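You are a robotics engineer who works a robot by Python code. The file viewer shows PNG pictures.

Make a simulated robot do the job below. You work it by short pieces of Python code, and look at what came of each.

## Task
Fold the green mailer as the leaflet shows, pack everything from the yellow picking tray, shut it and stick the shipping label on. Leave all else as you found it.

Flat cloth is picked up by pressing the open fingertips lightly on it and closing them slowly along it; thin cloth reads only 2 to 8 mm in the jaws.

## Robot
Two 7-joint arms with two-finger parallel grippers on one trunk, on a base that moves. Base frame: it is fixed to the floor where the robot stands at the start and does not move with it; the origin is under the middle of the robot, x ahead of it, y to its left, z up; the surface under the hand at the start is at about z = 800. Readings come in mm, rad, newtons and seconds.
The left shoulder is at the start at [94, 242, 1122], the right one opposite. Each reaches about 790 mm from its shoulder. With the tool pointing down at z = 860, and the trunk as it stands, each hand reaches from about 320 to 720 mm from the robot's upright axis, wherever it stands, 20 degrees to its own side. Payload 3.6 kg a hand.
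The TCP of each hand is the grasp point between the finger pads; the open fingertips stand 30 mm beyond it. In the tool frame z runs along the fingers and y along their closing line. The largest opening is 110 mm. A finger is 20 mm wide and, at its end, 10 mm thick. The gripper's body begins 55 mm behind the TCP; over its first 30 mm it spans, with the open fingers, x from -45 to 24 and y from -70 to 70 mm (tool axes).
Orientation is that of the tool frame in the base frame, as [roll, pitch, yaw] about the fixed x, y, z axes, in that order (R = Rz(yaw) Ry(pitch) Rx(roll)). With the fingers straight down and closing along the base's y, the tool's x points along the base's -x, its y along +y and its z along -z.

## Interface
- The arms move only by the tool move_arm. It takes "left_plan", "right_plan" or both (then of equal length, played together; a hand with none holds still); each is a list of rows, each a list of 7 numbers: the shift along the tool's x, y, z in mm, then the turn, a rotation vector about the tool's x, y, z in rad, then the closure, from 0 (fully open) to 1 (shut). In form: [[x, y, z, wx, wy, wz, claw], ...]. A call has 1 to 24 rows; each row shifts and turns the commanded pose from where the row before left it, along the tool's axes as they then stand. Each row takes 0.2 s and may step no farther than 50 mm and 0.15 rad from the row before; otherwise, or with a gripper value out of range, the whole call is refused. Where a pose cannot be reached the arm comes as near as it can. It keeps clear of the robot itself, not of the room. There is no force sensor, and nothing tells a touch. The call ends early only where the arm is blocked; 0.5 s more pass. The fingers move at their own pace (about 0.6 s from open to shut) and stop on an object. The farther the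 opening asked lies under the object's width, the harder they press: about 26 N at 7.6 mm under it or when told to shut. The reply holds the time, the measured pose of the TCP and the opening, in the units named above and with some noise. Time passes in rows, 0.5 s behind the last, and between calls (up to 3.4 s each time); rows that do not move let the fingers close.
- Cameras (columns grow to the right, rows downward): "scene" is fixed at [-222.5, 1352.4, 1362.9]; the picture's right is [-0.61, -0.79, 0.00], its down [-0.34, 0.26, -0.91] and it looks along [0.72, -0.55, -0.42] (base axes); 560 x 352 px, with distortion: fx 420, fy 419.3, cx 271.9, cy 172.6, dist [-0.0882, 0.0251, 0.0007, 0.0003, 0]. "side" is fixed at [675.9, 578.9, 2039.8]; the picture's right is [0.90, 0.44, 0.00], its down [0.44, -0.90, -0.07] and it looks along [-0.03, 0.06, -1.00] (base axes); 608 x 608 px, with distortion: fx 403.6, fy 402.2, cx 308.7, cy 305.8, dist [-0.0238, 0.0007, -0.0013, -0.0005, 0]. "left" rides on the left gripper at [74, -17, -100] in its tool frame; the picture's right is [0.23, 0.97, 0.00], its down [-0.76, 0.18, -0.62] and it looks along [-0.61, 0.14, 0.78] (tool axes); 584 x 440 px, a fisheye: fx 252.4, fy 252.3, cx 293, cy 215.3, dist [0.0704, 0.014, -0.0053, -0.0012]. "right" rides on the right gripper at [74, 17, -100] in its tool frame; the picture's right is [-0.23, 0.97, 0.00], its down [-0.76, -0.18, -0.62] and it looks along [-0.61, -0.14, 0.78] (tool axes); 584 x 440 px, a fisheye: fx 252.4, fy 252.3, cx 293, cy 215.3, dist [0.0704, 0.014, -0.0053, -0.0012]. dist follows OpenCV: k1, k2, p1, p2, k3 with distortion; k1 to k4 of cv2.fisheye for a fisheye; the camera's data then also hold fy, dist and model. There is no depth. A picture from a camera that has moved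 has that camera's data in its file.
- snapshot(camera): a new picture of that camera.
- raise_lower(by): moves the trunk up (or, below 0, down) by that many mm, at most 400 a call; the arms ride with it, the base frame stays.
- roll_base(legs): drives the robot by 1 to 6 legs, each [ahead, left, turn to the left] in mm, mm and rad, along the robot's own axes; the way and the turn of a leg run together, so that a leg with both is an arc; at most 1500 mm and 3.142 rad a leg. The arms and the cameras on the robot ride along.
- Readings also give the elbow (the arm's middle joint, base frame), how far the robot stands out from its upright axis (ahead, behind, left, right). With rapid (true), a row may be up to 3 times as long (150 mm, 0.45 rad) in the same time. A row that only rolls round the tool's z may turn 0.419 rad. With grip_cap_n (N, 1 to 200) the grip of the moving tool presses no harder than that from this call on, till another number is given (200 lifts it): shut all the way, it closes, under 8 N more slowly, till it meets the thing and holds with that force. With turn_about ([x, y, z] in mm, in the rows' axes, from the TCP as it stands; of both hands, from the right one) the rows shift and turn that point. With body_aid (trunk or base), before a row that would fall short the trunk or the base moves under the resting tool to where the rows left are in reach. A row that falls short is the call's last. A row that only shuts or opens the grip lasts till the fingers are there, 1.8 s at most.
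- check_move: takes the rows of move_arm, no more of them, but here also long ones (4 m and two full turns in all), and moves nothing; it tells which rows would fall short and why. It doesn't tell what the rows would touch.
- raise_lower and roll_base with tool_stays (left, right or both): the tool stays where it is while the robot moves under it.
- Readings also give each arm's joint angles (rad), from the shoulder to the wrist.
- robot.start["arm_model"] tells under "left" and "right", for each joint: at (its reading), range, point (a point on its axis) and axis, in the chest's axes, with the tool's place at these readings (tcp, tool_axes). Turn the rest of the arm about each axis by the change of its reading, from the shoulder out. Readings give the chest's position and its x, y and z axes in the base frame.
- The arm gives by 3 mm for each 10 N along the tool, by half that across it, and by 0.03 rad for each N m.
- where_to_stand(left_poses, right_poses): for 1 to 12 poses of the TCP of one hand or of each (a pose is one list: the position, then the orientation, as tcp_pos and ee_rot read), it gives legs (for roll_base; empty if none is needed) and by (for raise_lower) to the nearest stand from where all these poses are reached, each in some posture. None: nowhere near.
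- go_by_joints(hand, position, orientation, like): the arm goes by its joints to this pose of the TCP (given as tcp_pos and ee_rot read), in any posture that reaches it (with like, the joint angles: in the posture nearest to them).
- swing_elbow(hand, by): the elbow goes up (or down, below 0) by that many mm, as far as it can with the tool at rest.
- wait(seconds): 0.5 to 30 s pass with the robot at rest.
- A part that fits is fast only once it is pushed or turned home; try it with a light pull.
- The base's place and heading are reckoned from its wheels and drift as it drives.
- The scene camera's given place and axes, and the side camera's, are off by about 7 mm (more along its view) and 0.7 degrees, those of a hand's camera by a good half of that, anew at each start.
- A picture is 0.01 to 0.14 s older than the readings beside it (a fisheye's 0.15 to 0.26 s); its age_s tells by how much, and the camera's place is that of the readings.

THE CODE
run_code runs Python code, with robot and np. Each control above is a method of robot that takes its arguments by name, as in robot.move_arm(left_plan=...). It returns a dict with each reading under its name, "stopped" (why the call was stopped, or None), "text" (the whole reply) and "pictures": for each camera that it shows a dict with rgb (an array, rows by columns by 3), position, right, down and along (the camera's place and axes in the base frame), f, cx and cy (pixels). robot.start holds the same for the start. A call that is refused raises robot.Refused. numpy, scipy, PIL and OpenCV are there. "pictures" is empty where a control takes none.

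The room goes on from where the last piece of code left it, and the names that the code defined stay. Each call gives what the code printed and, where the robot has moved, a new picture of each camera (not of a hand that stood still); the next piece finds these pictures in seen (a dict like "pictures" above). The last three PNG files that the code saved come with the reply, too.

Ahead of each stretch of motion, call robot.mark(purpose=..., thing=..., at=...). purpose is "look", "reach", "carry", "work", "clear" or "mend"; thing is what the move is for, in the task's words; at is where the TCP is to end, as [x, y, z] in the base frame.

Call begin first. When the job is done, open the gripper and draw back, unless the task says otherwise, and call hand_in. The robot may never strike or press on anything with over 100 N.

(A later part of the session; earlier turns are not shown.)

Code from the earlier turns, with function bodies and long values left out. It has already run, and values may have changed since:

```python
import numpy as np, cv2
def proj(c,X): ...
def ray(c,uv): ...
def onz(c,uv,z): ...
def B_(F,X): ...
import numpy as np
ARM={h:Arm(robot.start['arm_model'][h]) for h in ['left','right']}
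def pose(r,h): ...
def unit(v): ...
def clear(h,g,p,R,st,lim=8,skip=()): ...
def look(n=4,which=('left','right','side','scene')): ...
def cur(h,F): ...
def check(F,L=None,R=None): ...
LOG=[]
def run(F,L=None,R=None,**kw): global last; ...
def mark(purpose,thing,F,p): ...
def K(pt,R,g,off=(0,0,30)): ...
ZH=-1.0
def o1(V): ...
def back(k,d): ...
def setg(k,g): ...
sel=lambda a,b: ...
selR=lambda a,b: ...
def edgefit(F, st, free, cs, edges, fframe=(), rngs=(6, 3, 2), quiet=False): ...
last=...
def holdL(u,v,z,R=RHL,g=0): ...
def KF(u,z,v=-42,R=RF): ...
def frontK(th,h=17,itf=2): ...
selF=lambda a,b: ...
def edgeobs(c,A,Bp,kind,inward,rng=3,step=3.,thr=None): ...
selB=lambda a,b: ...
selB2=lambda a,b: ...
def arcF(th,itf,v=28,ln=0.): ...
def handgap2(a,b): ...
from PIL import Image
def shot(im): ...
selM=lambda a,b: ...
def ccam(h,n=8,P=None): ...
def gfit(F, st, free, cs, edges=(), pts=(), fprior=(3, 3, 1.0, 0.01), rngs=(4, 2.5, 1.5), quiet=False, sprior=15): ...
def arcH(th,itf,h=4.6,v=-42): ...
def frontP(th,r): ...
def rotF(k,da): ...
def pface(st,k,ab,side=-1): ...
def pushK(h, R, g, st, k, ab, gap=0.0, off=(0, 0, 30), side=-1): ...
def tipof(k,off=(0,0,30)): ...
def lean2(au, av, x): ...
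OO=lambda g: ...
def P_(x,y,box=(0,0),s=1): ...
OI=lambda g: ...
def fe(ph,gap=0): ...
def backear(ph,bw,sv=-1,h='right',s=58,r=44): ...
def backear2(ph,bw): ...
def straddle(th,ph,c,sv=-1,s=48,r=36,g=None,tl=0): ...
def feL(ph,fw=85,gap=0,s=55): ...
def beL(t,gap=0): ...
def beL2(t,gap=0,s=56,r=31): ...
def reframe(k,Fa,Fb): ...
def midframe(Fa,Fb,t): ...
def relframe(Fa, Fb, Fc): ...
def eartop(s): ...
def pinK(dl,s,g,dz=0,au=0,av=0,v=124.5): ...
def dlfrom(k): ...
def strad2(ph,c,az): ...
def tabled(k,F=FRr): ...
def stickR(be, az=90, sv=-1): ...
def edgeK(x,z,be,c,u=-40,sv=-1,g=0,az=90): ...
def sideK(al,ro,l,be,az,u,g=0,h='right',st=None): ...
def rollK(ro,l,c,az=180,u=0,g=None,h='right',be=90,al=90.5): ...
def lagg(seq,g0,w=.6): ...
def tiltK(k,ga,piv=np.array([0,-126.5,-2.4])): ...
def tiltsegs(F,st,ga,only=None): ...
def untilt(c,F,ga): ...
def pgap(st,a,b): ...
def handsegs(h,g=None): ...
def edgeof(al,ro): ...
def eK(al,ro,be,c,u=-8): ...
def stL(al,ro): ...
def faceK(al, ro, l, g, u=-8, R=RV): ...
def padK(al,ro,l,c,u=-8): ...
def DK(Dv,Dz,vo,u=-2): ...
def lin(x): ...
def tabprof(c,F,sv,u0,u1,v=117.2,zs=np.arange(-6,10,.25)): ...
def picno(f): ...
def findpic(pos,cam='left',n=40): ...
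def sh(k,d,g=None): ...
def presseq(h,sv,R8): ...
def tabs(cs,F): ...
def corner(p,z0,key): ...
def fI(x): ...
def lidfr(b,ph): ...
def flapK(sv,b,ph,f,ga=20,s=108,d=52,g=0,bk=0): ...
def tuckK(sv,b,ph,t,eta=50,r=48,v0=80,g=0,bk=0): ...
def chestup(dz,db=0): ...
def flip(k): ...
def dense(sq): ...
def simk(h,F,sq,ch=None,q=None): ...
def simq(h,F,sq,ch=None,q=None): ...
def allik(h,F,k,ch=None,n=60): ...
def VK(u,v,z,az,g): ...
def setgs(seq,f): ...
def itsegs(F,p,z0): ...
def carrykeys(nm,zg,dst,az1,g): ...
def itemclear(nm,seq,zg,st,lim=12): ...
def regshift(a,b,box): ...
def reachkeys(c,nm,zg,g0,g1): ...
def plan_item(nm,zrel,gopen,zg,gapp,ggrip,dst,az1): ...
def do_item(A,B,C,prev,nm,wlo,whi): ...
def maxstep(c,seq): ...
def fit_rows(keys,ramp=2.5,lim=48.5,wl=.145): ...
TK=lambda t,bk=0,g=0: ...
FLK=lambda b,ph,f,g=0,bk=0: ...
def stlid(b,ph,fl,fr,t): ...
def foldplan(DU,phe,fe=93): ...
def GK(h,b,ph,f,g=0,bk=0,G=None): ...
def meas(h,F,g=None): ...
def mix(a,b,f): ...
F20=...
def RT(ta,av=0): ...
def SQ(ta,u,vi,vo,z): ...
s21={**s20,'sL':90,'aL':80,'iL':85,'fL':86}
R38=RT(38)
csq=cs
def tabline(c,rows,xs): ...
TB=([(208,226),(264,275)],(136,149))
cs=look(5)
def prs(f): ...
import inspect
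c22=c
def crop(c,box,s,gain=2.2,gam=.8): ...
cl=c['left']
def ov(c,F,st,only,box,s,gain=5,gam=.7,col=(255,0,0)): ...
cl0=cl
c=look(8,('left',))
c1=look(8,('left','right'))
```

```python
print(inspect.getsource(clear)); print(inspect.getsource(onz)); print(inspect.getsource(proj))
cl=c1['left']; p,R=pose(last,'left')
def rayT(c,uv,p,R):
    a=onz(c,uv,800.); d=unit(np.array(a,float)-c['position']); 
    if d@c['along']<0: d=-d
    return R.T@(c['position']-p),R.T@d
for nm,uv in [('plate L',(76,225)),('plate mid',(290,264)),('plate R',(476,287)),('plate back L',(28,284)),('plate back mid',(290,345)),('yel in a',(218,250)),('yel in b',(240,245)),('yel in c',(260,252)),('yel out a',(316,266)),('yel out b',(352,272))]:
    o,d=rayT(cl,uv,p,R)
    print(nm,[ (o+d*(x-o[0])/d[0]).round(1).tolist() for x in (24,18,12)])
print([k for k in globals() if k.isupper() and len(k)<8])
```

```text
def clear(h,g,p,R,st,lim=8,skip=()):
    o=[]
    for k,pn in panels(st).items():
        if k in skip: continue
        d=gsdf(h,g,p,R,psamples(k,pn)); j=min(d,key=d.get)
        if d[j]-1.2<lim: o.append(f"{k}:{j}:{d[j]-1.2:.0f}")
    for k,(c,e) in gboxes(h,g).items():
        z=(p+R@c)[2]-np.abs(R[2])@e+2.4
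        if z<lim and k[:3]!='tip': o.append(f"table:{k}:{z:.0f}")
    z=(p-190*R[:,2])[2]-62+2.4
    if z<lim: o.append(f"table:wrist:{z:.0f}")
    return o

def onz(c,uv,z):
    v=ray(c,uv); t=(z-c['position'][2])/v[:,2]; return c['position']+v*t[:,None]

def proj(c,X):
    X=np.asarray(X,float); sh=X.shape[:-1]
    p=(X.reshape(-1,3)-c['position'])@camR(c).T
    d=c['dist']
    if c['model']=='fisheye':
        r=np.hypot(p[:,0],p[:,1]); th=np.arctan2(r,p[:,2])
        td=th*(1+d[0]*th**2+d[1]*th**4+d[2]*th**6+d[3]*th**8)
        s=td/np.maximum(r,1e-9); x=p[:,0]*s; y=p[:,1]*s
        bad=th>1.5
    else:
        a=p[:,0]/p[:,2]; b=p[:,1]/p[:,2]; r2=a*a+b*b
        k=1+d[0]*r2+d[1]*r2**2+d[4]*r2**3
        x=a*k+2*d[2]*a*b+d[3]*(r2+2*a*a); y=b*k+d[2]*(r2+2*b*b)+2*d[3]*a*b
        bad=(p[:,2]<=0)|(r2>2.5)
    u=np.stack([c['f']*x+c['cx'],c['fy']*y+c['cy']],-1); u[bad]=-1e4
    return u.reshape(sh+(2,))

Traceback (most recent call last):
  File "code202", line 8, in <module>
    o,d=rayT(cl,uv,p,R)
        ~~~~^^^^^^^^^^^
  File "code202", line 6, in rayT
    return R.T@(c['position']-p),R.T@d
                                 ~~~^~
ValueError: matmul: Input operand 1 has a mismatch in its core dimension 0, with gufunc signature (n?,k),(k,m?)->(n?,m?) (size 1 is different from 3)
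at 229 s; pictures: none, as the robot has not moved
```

```python
for i,(cm,l) in enumerate(LOG):
    t=l['time_s']
    if 95<t<175:
        o=[]
        for h in ARM:
            p,R=pose(l,h); pc,Rc=cm[h]
            o.append(f"{h[0]} tip {(p+30*R[:,2]).round(0)} ax {R[:,2].round(2)} err {(p-pc).round(1)} g {l[h+'_finger_gap']}")
        print(i,t,' | '.join(o))
```

```text
30 95.2 l tip [427. 478. 806.] ax [ 0.24 -0.53 -0.81] err [1.5 0.6 6.2] g 0.0 | r tip [543. 251. 856.] ax [-0.5   0.52 -0.69] err [-1.  -0.3 -1.8] g 99.5
31 97.6 l tip [425. 479. 807.] ax [ 0.24 -0.53 -0.81] err [0.3 1.1 7.3] g 0.0 | r tip [515. 363. 847.] ax [ 0.11  0.4  -0.91] err [-0.1 -0.3  0.1] g 4.9
32 98.2 l tip [425. 479. 807.] ax [ 0.24 -0.53 -0.81] err [0.3 1.1 7.3] g 0.0 | r tip [520. 366. 842.] ax [ 0.11  0.4  -0.91] err [-0.3 -0.4 -0.6] g 5.1
33 99.1 l tip [425. 479. 807.] ax [ 0.24 -0.53 -0.81] err [0.3 1.1 7.3] g 0.0 | r tip [530. 371. 835.] ax [ 0.11  0.4  -0.91] err [-0.1 -0.5 -0.3] g 5.1
34 101.0 l tip [425. 479. 807.] ax [ 0.23 -0.53 -0.81] err [0.3 1.1 7.3] g 0.0 | r tip [510. 243. 858.] ax [-0.03  0.18 -0.98] err [-0.7 -0.5  0.5] g 15.9
35 104.2 l tip [425. 478. 807.] ax [ 0.23 -0.53 -0.81] err [-0.1  1.   7.3] g 0.0 | r tip [376. 289. 837.] ax [ 0.07  0.03 -1.  ] err [-0.9  0.3  0.1] g 8.9
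36 107.7 l tip [306. 539. 890.] ax [ 0.11 -0.11 -0.99] err [-0.8 -2.   1.6] g 79.4 | r tip [377. 287. 837.] ax [ 0.07  0.03 -1.  ] err [ 0.6 -0.8  0. ] g 8.6
37 110.0 l tip [370. 451. 839.] ax [-0.04 -0.31 -0.95] err [ 1.8  1.  -0.1] g 79.2 | r tip [377. 287. 837.] ax [ 0.07  0.03 -1.  ] err [ 0.2 -1.   0. ] g 8.6
38 112.9 l tip [427. 592. 846.] ax [-0.2  -0.6  -0.77] err [ 0.5 -0.4 -0.8] g 100.6 | r tip [377. 288. 837.] ax [ 0.07  0.03 -1.  ] err [ 0.4 -0.3  0.1] g 8.5
39 115.0 l tip [402. 532. 854.] ax [ 0.23 -0.35 -0.91] err [-0.7  1.   0.9] g 14.7 | r tip [378. 286. 839.] ax [ 0.07  0.03 -1.  ] err [ 1.4 -2.6  2. ] g 9.6
40 116.2 l tip [381. 588. 852.] ax [ 0.22 -0.35 -0.91] err [-0.6 -0.3 -0.4] g 14.9 | r tip [376. 288. 838.] ax [ 0.07  0.02 -1.  ] err [-0.6 -0.5  1.3] g 8.7
41 119.0 l tip [474. 491. 836.] ax [ 0.27 -0.15 -0.95] err [0.4 0.4 0.5] g 0.0 | r tip [376. 287. 838.] ax [ 0.07  0.02 -1.  ] err [-0.3 -0.5  1.3] g 8.6
42 121.5 l tip [460. 360. 906.] ax [-0.01  0.   -1.  ] err [ 1.4 -0.2 -1.6] g 109.6 | r tip [399. 133. 836.] ax [ 0.06  0.02 -1.  ] err [ 0.8  0.9 -0.6] g 8.6
43 124.5 l tip [397. 356. 881.] ax [-0.04  0.06 -1.  ] err [-0.4  0.1  0.7] g 78.3 | r tip [399. 133. 836.] ax [ 0.06  0.02 -1.  ] err [ 1.   0.9 -0.6] g 8.6
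44 126.5 l tip [397. 355. 879.] ax [-0.04  0.06 -1.  ] err [ 0.6 -0.6  2. ] g 78.1 | r tip [458.  52. 846.] ax [-0.05  0.13 -0.99] err [0.5 0.2 0.7] g 57.4
45 128.7 l tip [397. 355. 878.] ax [-0.04  0.05 -1.  ] err [0.6 0.3 8.6] g 66.5 | r tip [512. -39. 774.] ax [-0.29  0.73 -0.62] err [-0.8  0.  -0.3] g 0.1
46 129.9 l tip [397. 356. 878.] ax [-0.04  0.05 -1.  ] err [0.5 0.6 8.5] g 66.5 | r tip [510. -33. 831.] ax [-0.28  0.7  -0.66] err [ 0.2 -1.5 -1.8] g 0.1
47 132.7 l tip [397. 355. 878.] ax [-0.04  0.06 -1.  ] err [ 0.7 -0.1  8.4] g 66.4 | r tip [480. 130. 931.] ax [-0.07  0.18 -0.98] err [-0.3 -0.6 -2.1] g 0.1
48 134.7 l tip [397. 355. 876.] ax [-0.04  0.05 -1.  ] err [1.2 0.2 6.7] g 66.5 | r tip [486. 145. 891.] ax [-0.    0.01 -1.  ] err [-0.1 -0.3 -0. ] g 69.6
49 136.8 l tip [395. 356. 874.] ax [-0.05  0.06 -1.  ] err [-0.7  1.   4.5] g 67.5 | r tip [477. 168. 838.] ax [-0.  0. -1.] err [-1.4  3.1  2.2] g 23.9
50 138.5 l tip [395. 356. 877.] ax [-0.04  0.05 -1.  ] err [-0.9  1.1  7.1] g 67.0 | r tip [478. 166. 837.] ax [-0.    0.02 -1.  ] err [-1.   3.8 18.7] g 22.1
51 140.0 l tip [395. 356. 875.] ax [-0.05  0.05 -1.  ] err [-0.8  1.   5.7] g 68.1 | r tip [475. 170. 811.] ax [-0.  0. -1.] err [-1.   0.2 -0.6] g 34.6
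52 141.1 l tip [395. 355. 876.] ax [-0.05  0.05 -1.  ] err [-0.7  0.1  6.5] g 67.4 | r tip [479. 159. 811.] ax [ 0.  0. -1.] err [-0.8 -0.8 -1.8] g 8.9
53 145.2 l tip [304. 567. 849.] ax [ 0.25 -0.61 -0.75] err [-0.9 -0.4  0.3] g 0.0 | r tip [480. 158. 811.] ax [-0.04  0.11 -0.99] err [-1.2 -0.1 -2. ] g 8.9
54 148.0 l tip [347. 480. 879.] ax [-0.01  0.03 -1.  ] err [0.5 0.3 1.5] g 0.0 | r tip [480. 160. 812.] ax [ 0. -0. -1.] err [ 0.3 -0.2 -0.9] g 8.9
55 150.2 l tip [398. 370. 891.] ax [-0.  0. -1.] err [-0.2  0.4  1.2] g 59.7 | r tip [480. 160. 812.] ax [ 0. -0. -1.] err [ 0.2  0.2 -0.9] g 8.9
56 152.6 l tip [398. 378. 811.] ax [ 0.  0. -1.] err [0.1 0.2 0.4] g 34.8 | r tip [480. 160. 812.] ax [ 0. -0. -1.] err [ 0.1 -0.3 -0.9] g 8.9
57 153.5 l tip [393. 389. 814.] ax [ 0.  0. -1.] err [-0.3  0.1  1. ] g 8.7 | r tip [480. 160. 812.] ax [ 0. -0. -1.] err [ 0.2 -0.3 -0.9] g 8.9
58 155.7 l tip [339. 528. 813.] ax [ 0.01  0.   -1.  ] err [ 0.9 -0.1  6.1] g 8.6 | r tip [427. 299. 810.] ax [ 0. -0. -1.] err [ 2.1 -0.4  3.2] g 8.9
59 156.9 l tip [339. 528. 813.] ax [-0. -0. -1.] err [1.  0.3 0.3] g 23.8 | r tip [424. 301. 812.] ax [ 0. -0. -1.] err [-0.4  1.  -0.9] g 23.9
60 159.0 l tip [340. 531. 885.] ax [-0.04  0.13 -0.99] err [ 1.  -0.   9.1] g 0.0 | r tip [429. 300. 886.] ax [ 0.06 -0.13 -0.99] err [-1.4 -0.   9.9] g 0.0
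61 163.7 l tip [238. 824. 846.] ax [ 0.01 -0.   -1.  ] err [ 0.2  0.4 -0.2] g 109.9 | r tip [ 539.  332. 1117.] ax [-0.37  0.79 -0.49] err [-1.7 -0.8 -0.2] g 29.5
62 165.8 l tip [238. 823. 805.] ax [ 0. -0. -1.] err [ 0.  -0.5  1.3] g 93.4 | r tip [ 539.  332. 1118.] ax [-0.37  0.79 -0.49] err [-1.8 -1.3  0.2] g 29.5
63 169.6 l tip [390. 417. 805.] ax [ 0. -0. -1.] err [ 0.7 -0.1  0.2] g 93.4 | r tip [ 539.  333. 1116.] ax [-0.37  0.79 -0.49] err [-1.6  0.2 -1.4] g 29.5
64 170.3 l tip [391. 417. 803.] ax [ 0. -0. -1.] err [ 1.5 -0.4  0.5] g 103.3 | r tip [ 539.  333. 1116.] ax [-0.37  0.79 -0.49] err [-1.8  0.2 -1.3] g 29.5
65 174.9 l tip [378. 869. 806.] ax [-0.  0. -1.] err [ 1.2  0.8 -0.3] g 88.4 | r tip [ 539.  334. 1116.] ax [-0.37  0.79 -0.5 ] err [-1.7  0.5 -1.3] g 29.5
at 229 s; pictures: none, as the robot has not moved
```

```python
import os,glob
print(os.getcwd(), len(glob.glob('*.png')), sorted(glob.glob('*.png'))[:5])
print('ZH',ZH)
for k,v in list(globals().items()):
    if isinstance(v,dict) and any(isinstance(x,dict) and 'rgb' in x for x in v.values()):
        print(k,{kk:np.round(x['position']).astype(int).tolist() for kk,x in v.items() if isinstance(x,dict) and kk in('left','right')})
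    elif isinstance(v,dict) and 'rgb' in v: print(' single',k,np.round(v['position']).astype(int).tolist())
```

```text
/workdir/runs/start0 164 ['a.png', 'b.png', 'c.png', 'hands.png', 'left.png']
ZH -1.0
seen {'right': [468, 316, 1060], 'left': [311, 515, 885]}
 single v [676, 579, 2040]
S0 {'left': [273, 308, 1145], 'right': [372, 20, 1186]}
c {'left': [321, 525, 886]}
S1 {'left': [145, 622, 1146], 'right': [314, 370, 1186]}
cs {'left': [324, 526, 892], 'right': [469, 314, 1060]}
 single sd [677, 587, 2037]
V2 {}
 single sc [-230, 1349, 1355]
 single cl [321, 525, 886]
cu {'left': [211, 622, 878]}
csT {'left': [289, 481, 1002], 'right': [346, 307, 1012]}
c1 {'left': [321, 525, 886], 'right': [468, 315, 1060]}
csq {'left': [323, 527, 892], 'right': [469, 315, 1062]}
c22 {'left': [324, 526, 888], 'right': [470, 315, 1061]}
 single cl0 [324, 526, 888]
 single cc [468, 315, 1060]
at 229 s; pictures: none, as the robot has not moved
```

```python
print(sorted(glob.glob('*.png'),key=os.path.getmtime))
shot(np.hstack([crop(x['right'],(120,180,170,290),11,9,.7) for x in (csq,cs,c1)]))
shot(crop(c1['left'],(0,150,200,330),8,5,.7))
```

```text
['left.png', 'right.png', 'c.png', 'hands.png', 'side.png', 'scene.png', 'b.png', 'a.png', 'p101.png', 'p102.png', 'p103.png', 'p104.png', 'p105.png', 'p106.png', 'p107.png', 'p108.png', 'p109.png', 'p110.png', 'p111.png', 'p112.png', 'p113.png', 'p114.png', 'p115.png', 'p116.png', 'p117.png', 'p118.png', 'p119.png', 'p120.png', 'p121.png', 'p122.png', 'p123.png', 'p124.png', 'p125.png', 'p126.png', 'p127.png', 'p128.png', 'p129.png', 'p130.png', 'p131.png', 'p132.png', 'p133.png', 'p134.png', 'p135.png', 'p136.png', 'p137.png', 'p138.png', 'p139.png', 'p140.png', 'p141.png', 'p142.png', 'p143.png', 'z1.png', 'z2.png', 'p144.png', 'p145.png',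 'p146.png', 'p147.png', 'p148.png', 'p149.png', 'p150.png', 'p151.png', 'p152.png', 'p153.png', 'p154.png', 'p155.png', 'p156.png', 'p157.png', 'p158.png', 'p159.png', 'p160.png', 'p161.png', 'p162.png', 'p163.png', 'p164.png', 'p165.png', 'p166.png', 'p167.png', 'p168.png', 'p169.png', 'p170.png', 'p171.png', 'p172.png', 'p173.png', 'p174.png', 'p175.png', 'p176.png', 'p177.png', 'p178.png', 'p179.png', 'p180.png', 'p181.png', 'p182.png', 'p183.png', 'p184.png', 'p185.png', 'p186.png', 'p187.png', 'p188.png', 'p189.png', 'p190.png', 'p191.png', 'p192.png', 'p193.png', 'p194.png', 'p195.png', 'p196.png', 'p197.png', 'p198.png', 'p199.png', 'p200.png', 'p201.png', 'p202.png', 'p203.png', 'p204.png', 'p205.png', 'p206.png', 'p207.png', 'p208.png', 'p209.png', 'p210.png', 'p211.png', 'p212.png', 'p213.png', 'p214.png', 'p215.png', 'p216.png', 'p217.png', 'p218.png', 'p219.png', 'p220.png', 'p221.png', 'p222.png', 'p223.png', 'p224.png', 'p225.png', 'p226.png', 'p227.png', 'p228.png', 'p229.png', 'p230.png', 'p231.png', 'p232.png', 'p233.png', 'p234.png', 'p235.png', 'p236.png', 'p237.png', 'p238.png', 'p239.png', 'p240.png', 'p241.png', 'p242.png', 'p243.png', 'p244.png', 'p245.png', 'p246.png', 'p247.png', 'p248.png', 'p249.png', 'p250.png', 'p251.png', 'p252.png', 'p253.png', 'p254.png']
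at 229 s; pictures: p255.png, p256.png
```

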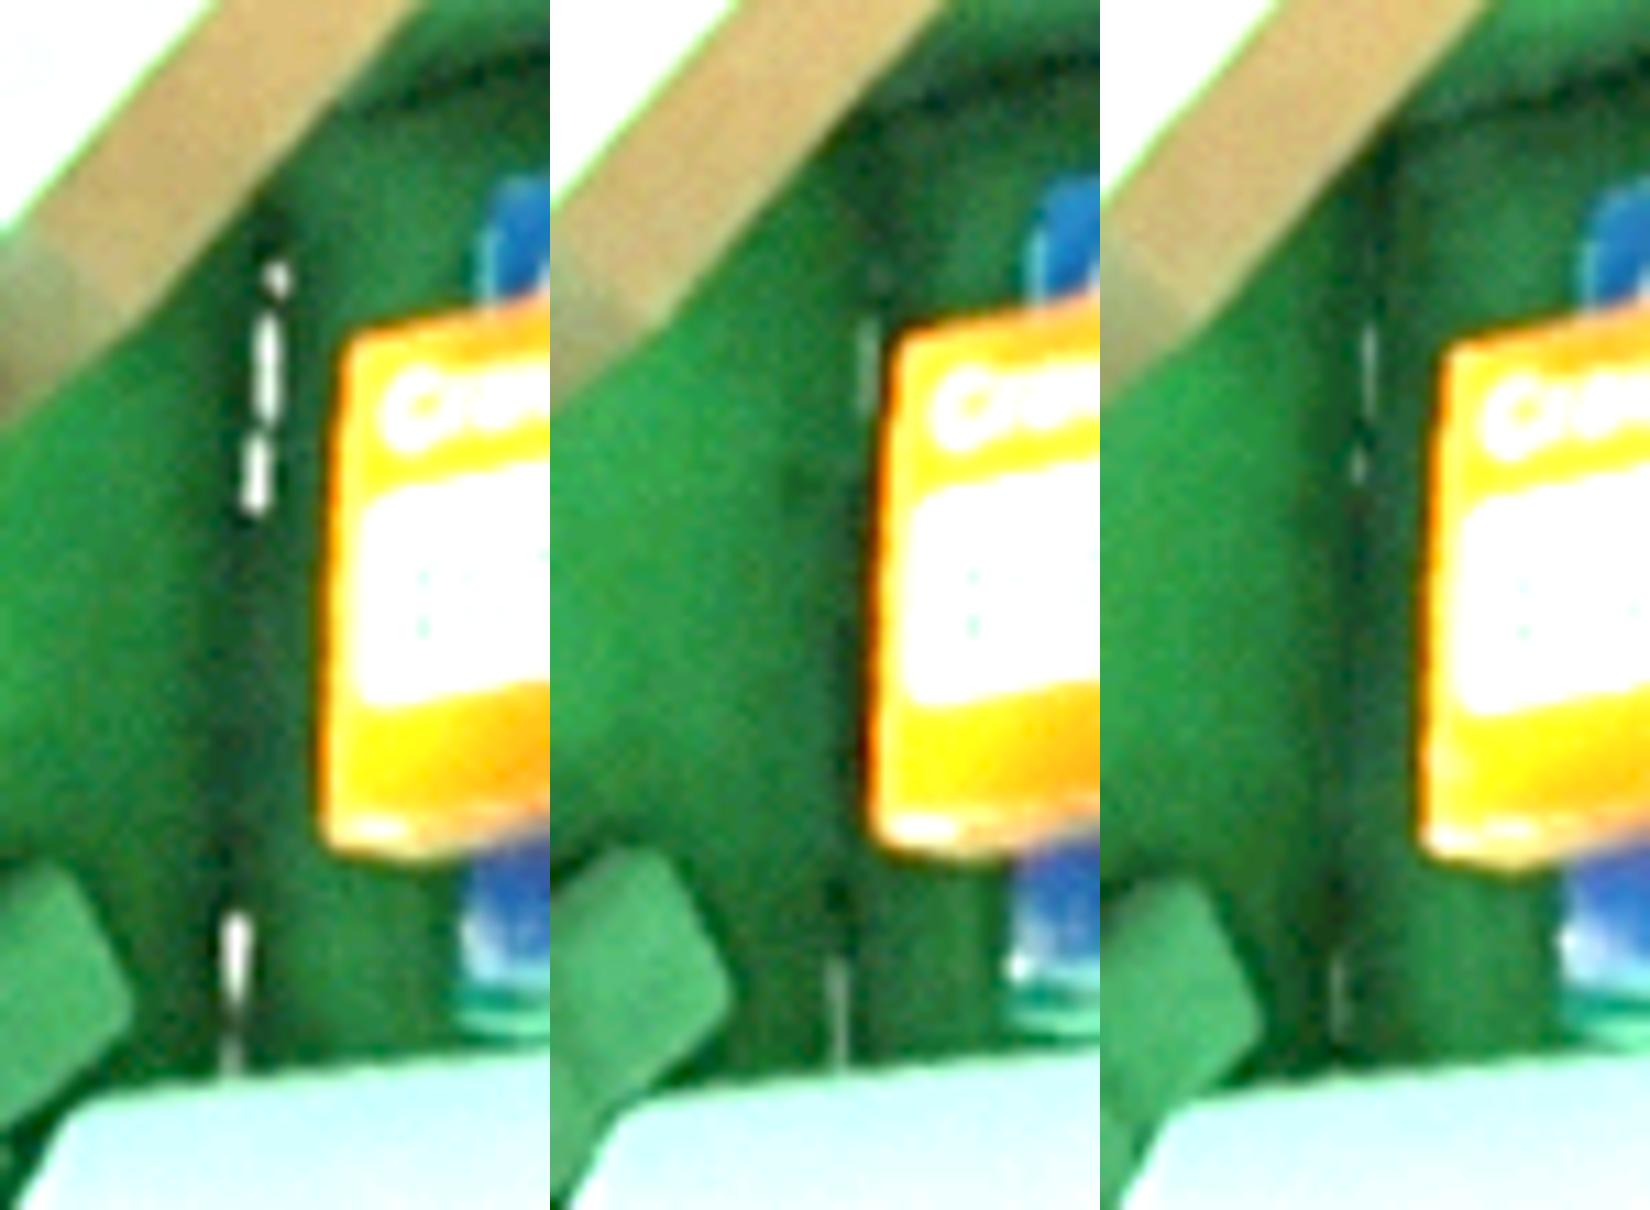

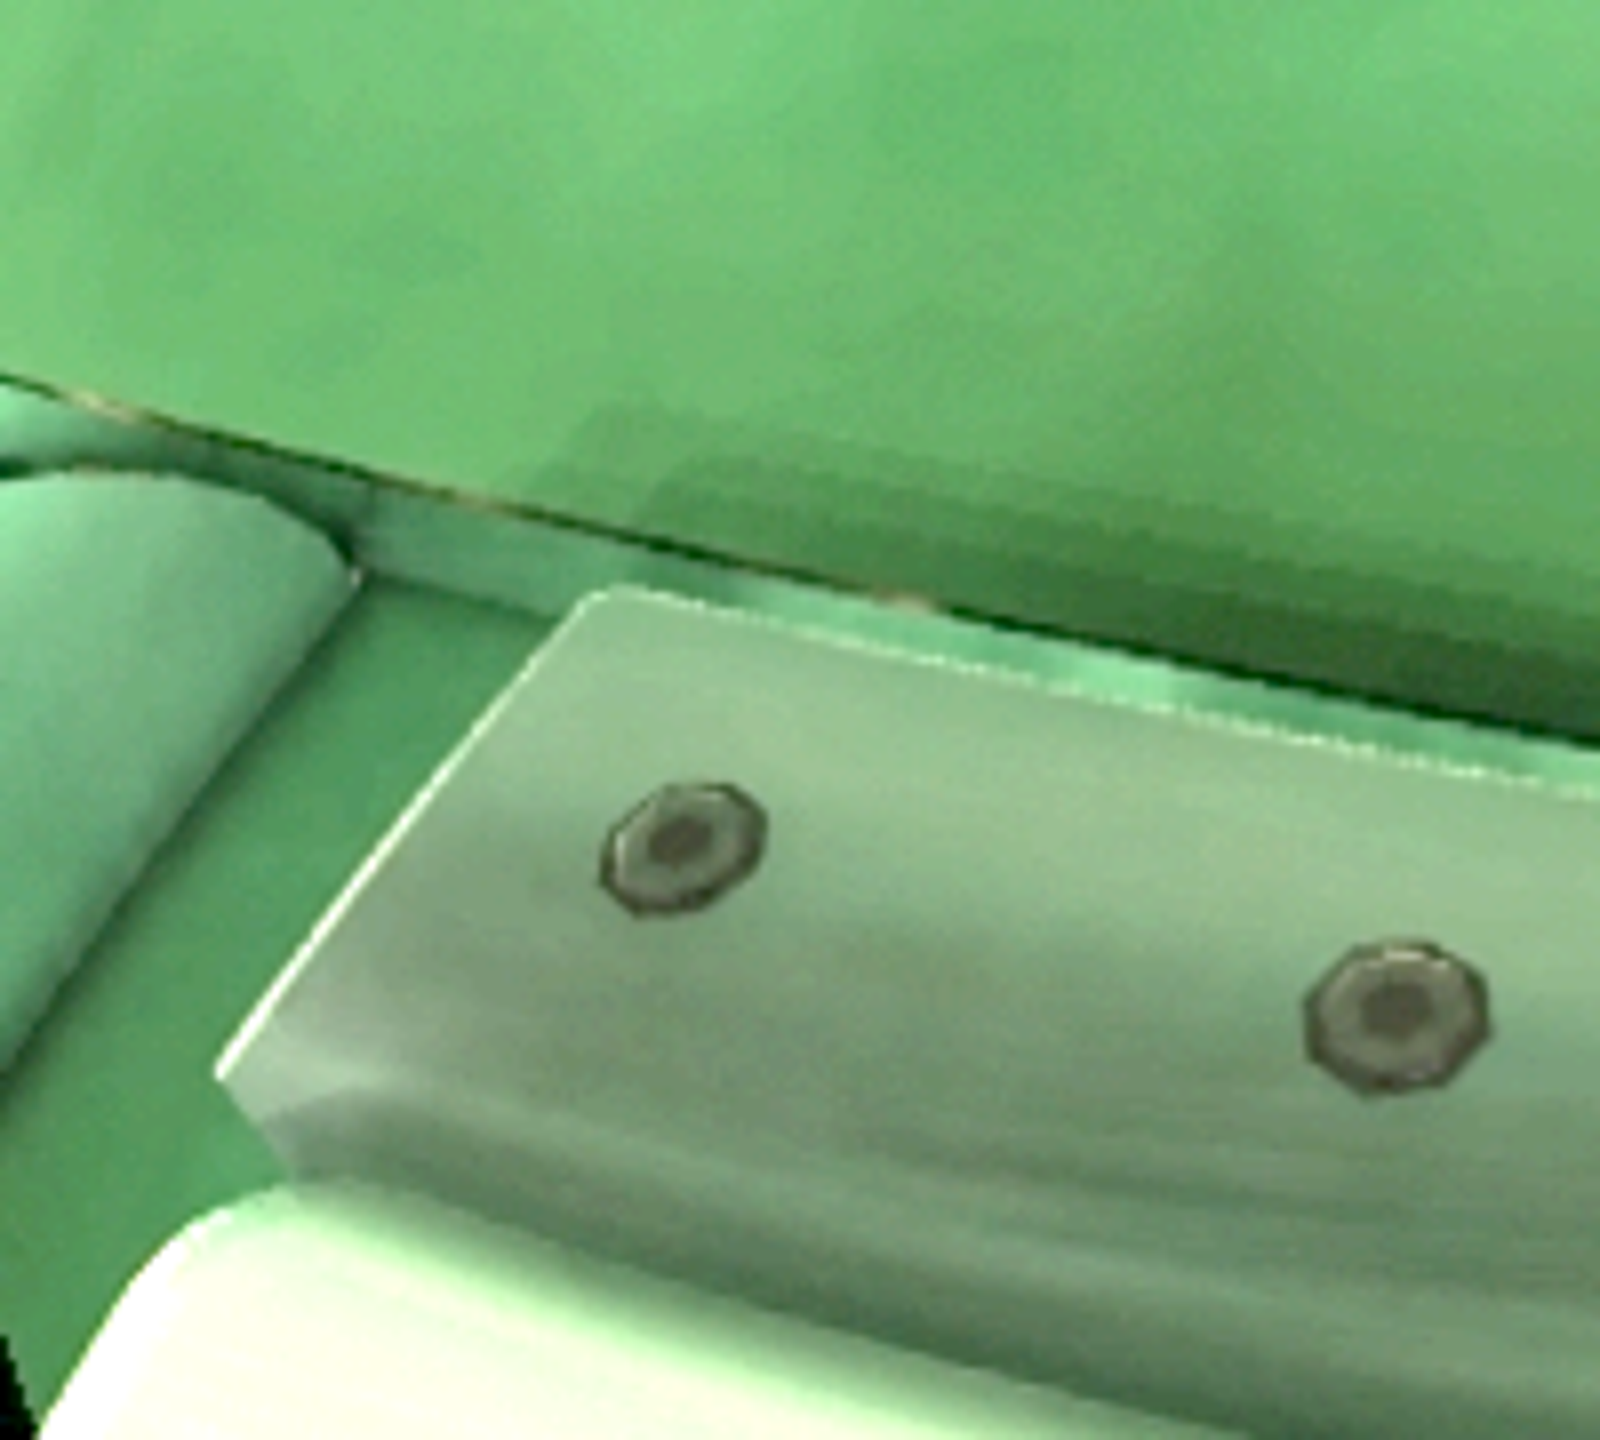

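```python
cl=c1['left']; p,R=pose(last,'left')
def rayT(c,uv): return R.T@(c['position']-p),R.T@ray(c,np.array([uv],float))[0]
for nm,uv in [('plate L',(76,224)),('plate mid',(290,264)),('plate R',(476,287)),('plate back L',(28,284)),('plate back mid',(290,345)),('yel in a',(218,250)),('yel in b',(240,245)),('yel in c',(260,252)),('yel out a',(316,266)),('yel out b',(352,272))]:
    o,d=rayT(cl,uv)
    print(nm,[ (o+d*(x-o[0])/d[0]).round(1).tolist() for x in (24,18,12)])
shot(crop(c1['right'],(10,250,160,400),9,2.5,.8))
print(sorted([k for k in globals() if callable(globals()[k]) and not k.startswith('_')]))
```

```text
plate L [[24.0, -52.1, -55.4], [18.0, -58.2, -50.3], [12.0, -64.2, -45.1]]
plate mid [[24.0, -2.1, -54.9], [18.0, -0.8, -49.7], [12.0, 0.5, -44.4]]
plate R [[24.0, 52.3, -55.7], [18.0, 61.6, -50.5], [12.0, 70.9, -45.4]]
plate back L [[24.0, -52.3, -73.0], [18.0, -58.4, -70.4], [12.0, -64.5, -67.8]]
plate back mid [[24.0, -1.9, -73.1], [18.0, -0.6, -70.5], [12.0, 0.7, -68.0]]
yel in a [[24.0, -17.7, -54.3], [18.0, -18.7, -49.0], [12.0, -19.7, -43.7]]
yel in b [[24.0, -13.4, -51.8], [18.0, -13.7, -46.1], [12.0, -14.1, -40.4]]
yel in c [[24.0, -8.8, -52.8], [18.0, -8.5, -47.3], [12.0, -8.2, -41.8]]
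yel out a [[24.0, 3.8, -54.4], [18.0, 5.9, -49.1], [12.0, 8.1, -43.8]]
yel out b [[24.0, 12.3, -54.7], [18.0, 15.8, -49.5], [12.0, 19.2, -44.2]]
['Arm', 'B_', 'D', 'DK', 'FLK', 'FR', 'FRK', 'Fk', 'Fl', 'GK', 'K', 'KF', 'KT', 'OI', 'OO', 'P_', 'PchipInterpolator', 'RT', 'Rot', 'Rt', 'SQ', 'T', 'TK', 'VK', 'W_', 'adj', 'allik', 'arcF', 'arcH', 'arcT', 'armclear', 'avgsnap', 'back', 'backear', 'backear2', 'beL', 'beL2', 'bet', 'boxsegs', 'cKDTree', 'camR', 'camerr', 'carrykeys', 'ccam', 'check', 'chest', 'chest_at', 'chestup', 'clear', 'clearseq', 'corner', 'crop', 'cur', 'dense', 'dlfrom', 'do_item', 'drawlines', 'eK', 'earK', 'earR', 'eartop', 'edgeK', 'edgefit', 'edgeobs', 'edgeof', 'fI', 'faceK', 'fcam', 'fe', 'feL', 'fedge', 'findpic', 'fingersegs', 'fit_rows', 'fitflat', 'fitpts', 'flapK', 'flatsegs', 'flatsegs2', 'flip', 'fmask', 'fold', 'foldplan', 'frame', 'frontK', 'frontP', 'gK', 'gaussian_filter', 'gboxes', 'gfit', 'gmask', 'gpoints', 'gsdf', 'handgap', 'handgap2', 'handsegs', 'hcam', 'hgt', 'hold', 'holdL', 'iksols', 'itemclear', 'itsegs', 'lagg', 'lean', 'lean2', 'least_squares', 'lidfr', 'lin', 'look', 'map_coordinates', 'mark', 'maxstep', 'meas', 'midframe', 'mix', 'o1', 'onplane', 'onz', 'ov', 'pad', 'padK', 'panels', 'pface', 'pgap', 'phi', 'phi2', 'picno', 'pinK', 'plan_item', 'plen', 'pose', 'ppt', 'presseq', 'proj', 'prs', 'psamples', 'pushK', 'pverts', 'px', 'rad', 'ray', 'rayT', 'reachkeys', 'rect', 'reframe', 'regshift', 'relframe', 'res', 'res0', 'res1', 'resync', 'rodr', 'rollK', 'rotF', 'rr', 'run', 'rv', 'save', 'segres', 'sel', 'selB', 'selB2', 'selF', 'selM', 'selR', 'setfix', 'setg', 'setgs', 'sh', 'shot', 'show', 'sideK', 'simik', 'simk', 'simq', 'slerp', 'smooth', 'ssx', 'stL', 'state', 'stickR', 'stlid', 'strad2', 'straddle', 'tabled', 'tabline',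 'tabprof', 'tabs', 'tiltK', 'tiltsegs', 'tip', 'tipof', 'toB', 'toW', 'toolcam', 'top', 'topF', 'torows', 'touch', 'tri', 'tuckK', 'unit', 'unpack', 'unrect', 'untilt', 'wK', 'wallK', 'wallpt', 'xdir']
at 229 s; pictures: p257.png
```

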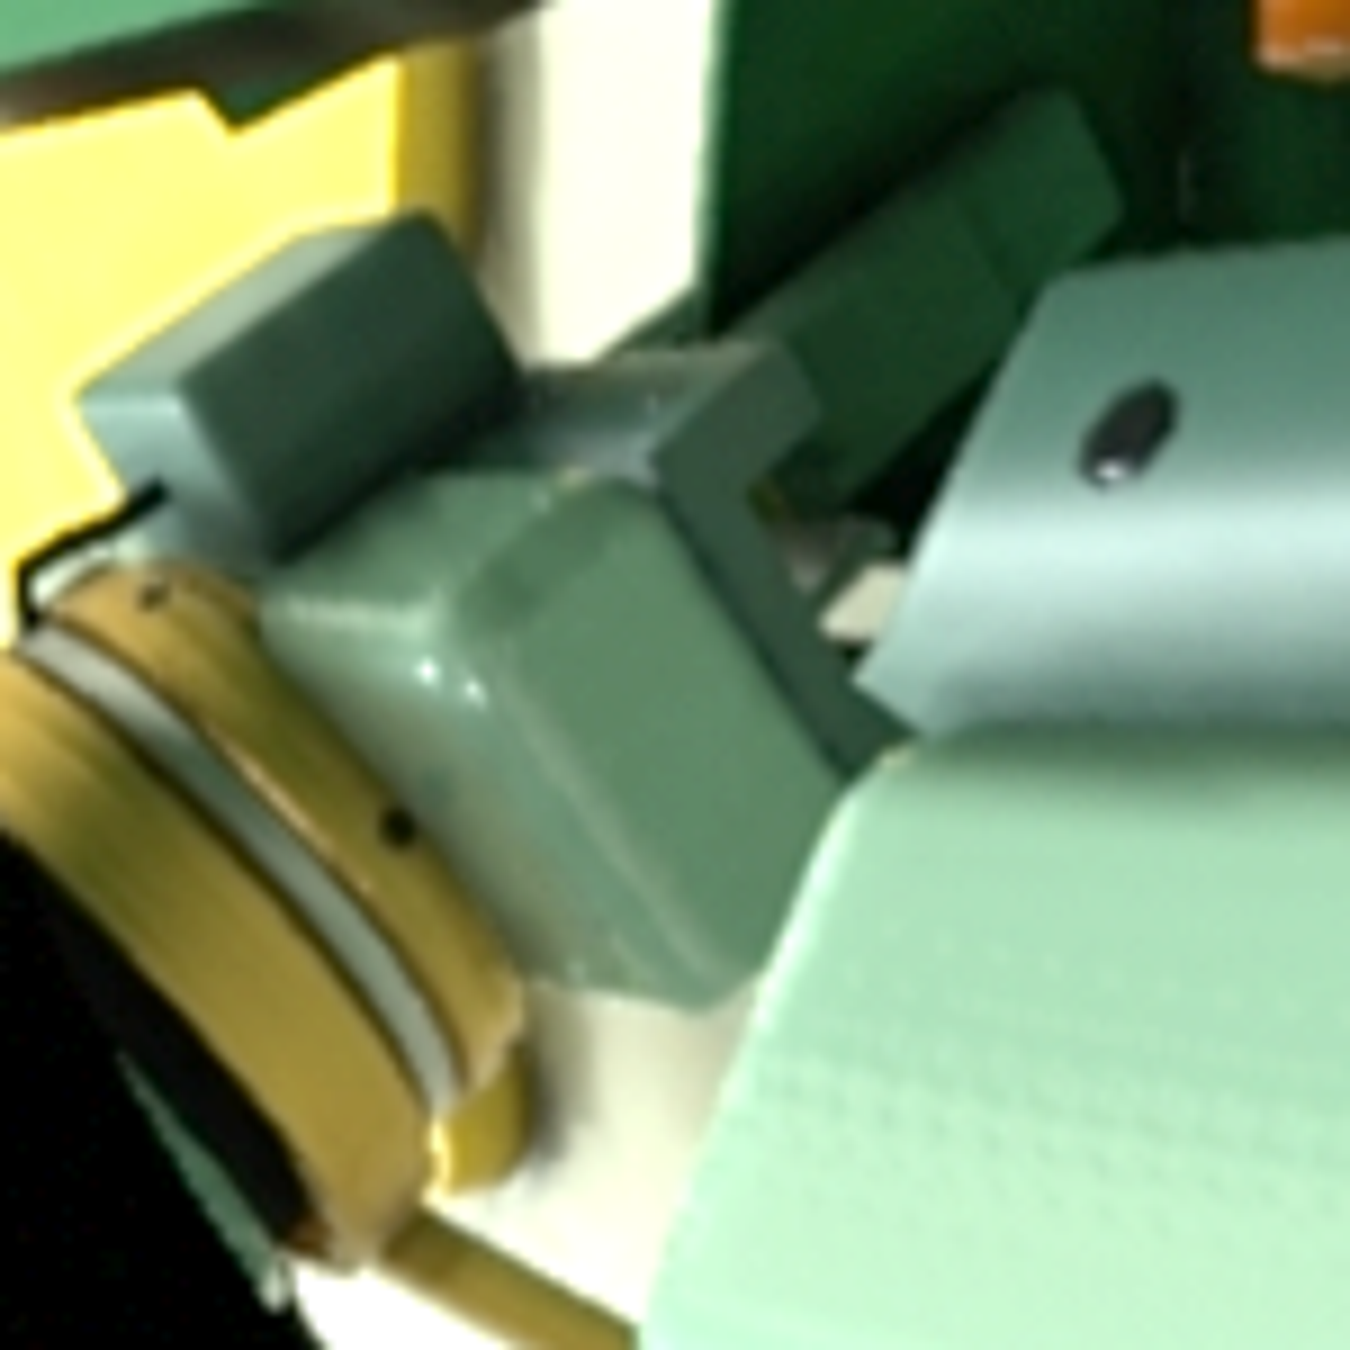

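View /workdir/runs/start0/hands.png

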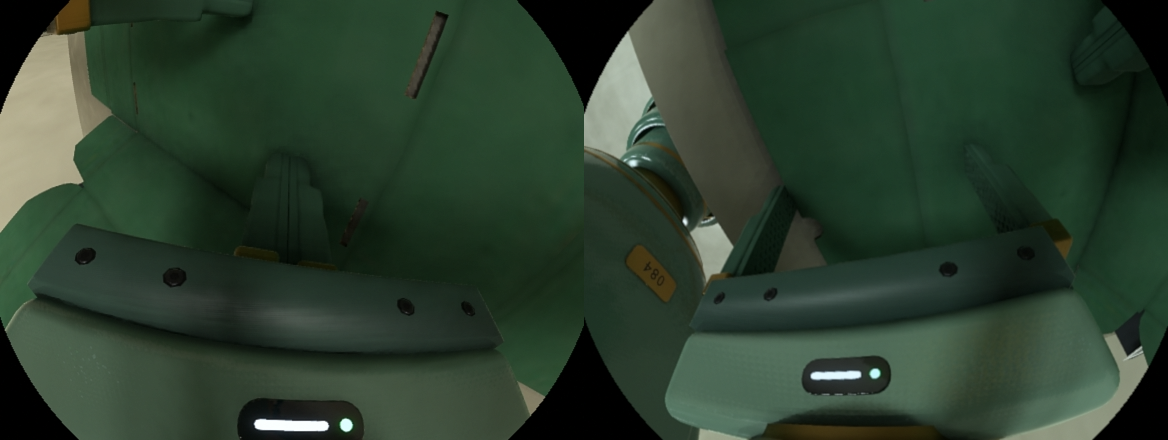

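```python
im=np.array(Image.open('hands.png').convert('RGB')); print(im.shape)
cc={'rgb':im[:,:584].astype(float)}
shot(crop(cc,(380,0,490,130),10,3,.8))
```

```text
(440, 1168, 3)
at 229 s; pictures: p258.png
```

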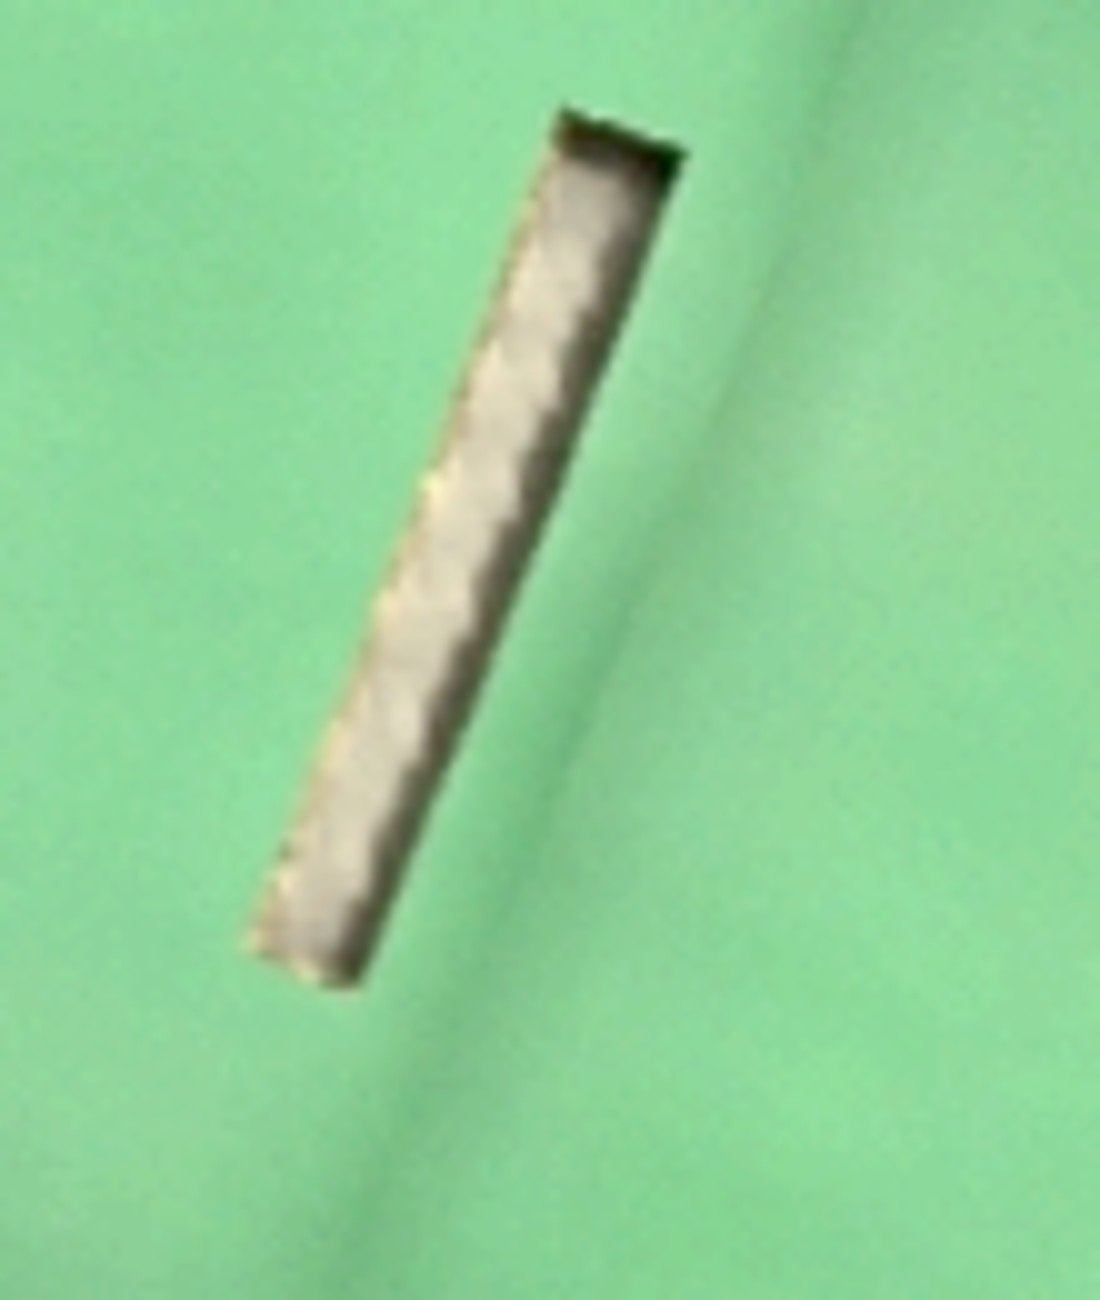

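```python
cl=c1['left']
shot(crop(cl,(280,50,340,90),20,3,.8))
for nm,cc in (('34',cl0),('48',cl)):
    # bottom edge of the front wall on the table, and top edge
    im=cc['rgb'].astype(float); g=im[...,0]
    B=[];Tt=[]
    for x in range(60,310,25):
        col=g[20:80,x-1:x+2].mean(1); d=-np.diff(col); i=d.argmax(); w=np.clip(d[i-2:i+3],0,None); y=20+i+.5+(w*np.arange(-2,3)).sum()/w.sum(); B.append((x,y))
    X=B_(F20,onz(cc,B,F20['o'][2]-1.5)); print(nm,'cam',B_(F20,cc['position']).round(1)); print(X.round(1)[:,:2].T)
print(B_(F20,onz(cl,[(322,65)],F20['o'][2]-1.5)))
```

```text
34 cam [-156.4  112.3   84.6]
[[-80.7 -80.3 -80.2 -80.1 -79.9 -79.8 -79.7 -79.4 -79.4 -79.2]
 [ -2.9  13.5  28.4  41.9  54.4  66.2  77.4  88.3  99.  109.7]]
48 cam [-159.1  112.3   82.7]
[[-80.9 -80.8 -80.7 -80.6 -80.7 -80.8 -80.4 -80.5 -80.4 -80.5]
 [ -3.4  13.3  28.3  41.8  54.5  66.4  77.6  88.6  99.3 110. ]]
[[-82.42 125.52  -1.5 ]]
at 229 s; pictures: p259.png
```

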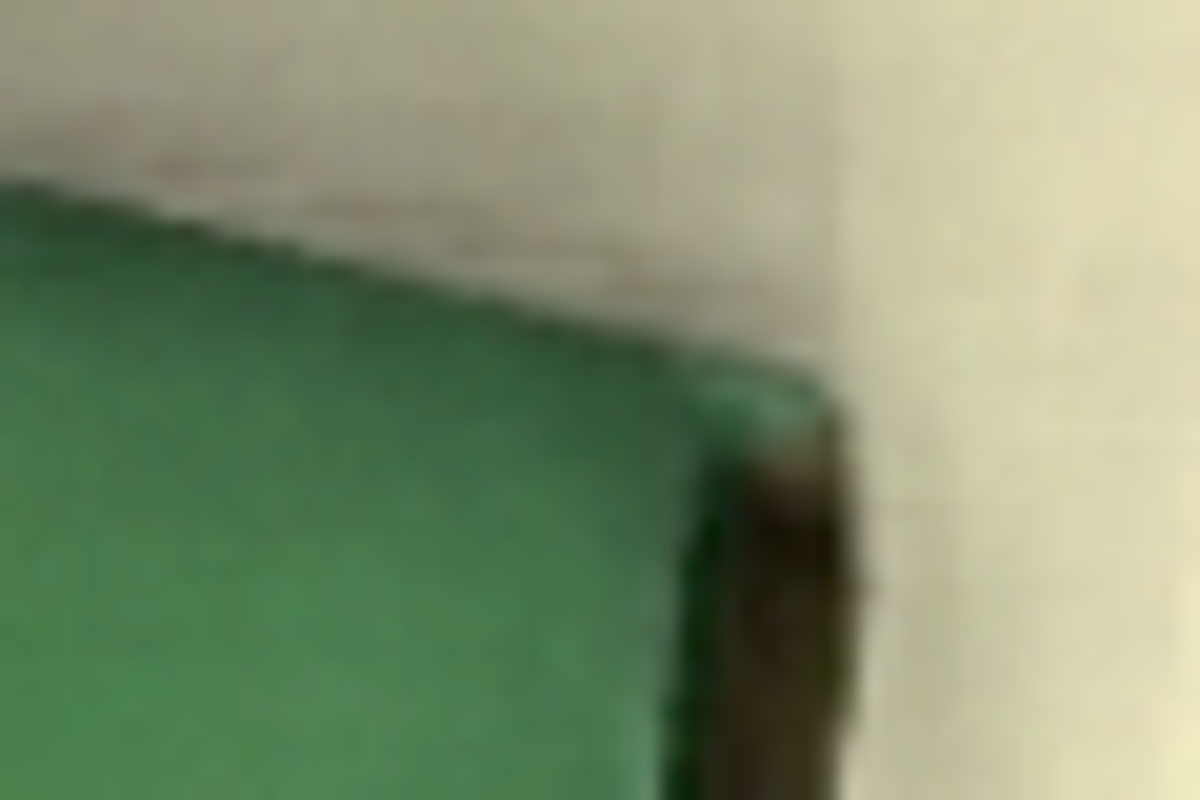

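```python
print('orange left edge',B_(F20,onz(c1['right'],[(152,212),(150,256)],F20['o'][2]+33)).round(0),'blue',B_(F20,onz(c1['right'],[(165,198),(163,268)],F20['o'][2]+15)).round(0))
R36=RT(36)
a0=K([-32,123,31],R38,0); a1=K([-30,125.5,31],R38,18); a2=K([-24.5,126,28.5],RT(37),18); a3=K([-19.5,126,25.8],R36,18)
seq=[mix(cur('left',F20),a0,.55),a0,a1,a2,a3]
check(F20,L=seq)
mark('mend','left inner wall: palm onto its top',F20,a3[0])
run(F20,L=seq)
c2=look(6,('left','right'))
print(tabline(c2['right'],*TB))
shot(cv2.resize(crop(c2['left'],(0,0,584,440),1,2,.8),None,fx=2,fy=2,interpolation=cv2.INTER_CUBIC))
shot(np.hstack([crop(c1['right'],(10,170,200,360),5,3),crop(c2['right'],(10,170,200,360),5,3)]))
```

```text
orange left edge [[ 28.  70.  33.]
 [-26.  70.  33.]] blue [[ 53.  66.  15.]
 [-38.  66.  15.]]
left 5 rows, max step 11.1 0.017
every row is in reach
left tip [-19.2 124.8  28.1] err [ 0.3 -1.1  2.3] [-0.3 -0.   0.1] gap 18.2 q [ 1.32  0.81 -1.42  2.07  1.11 -1.7   1.91] elb [-244.  399.  221.]
right tip [ -20.5 -116.3  125.7] err [-1.9  0.9 -1.1] [-0.8  0.5 -0.4] gap 2.3 q [ 2.46 -0.08 -2.55  2.08 -2.84  1.17  2.28] elb [-260. -250.  495.]
t 230.6 chest [33.3, 273.1, 1126.3]
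[(0.27, 145.42), (0.24, 142.0)]
at 231 s; pictures: scene, left, side, p260.png, p261.png
```

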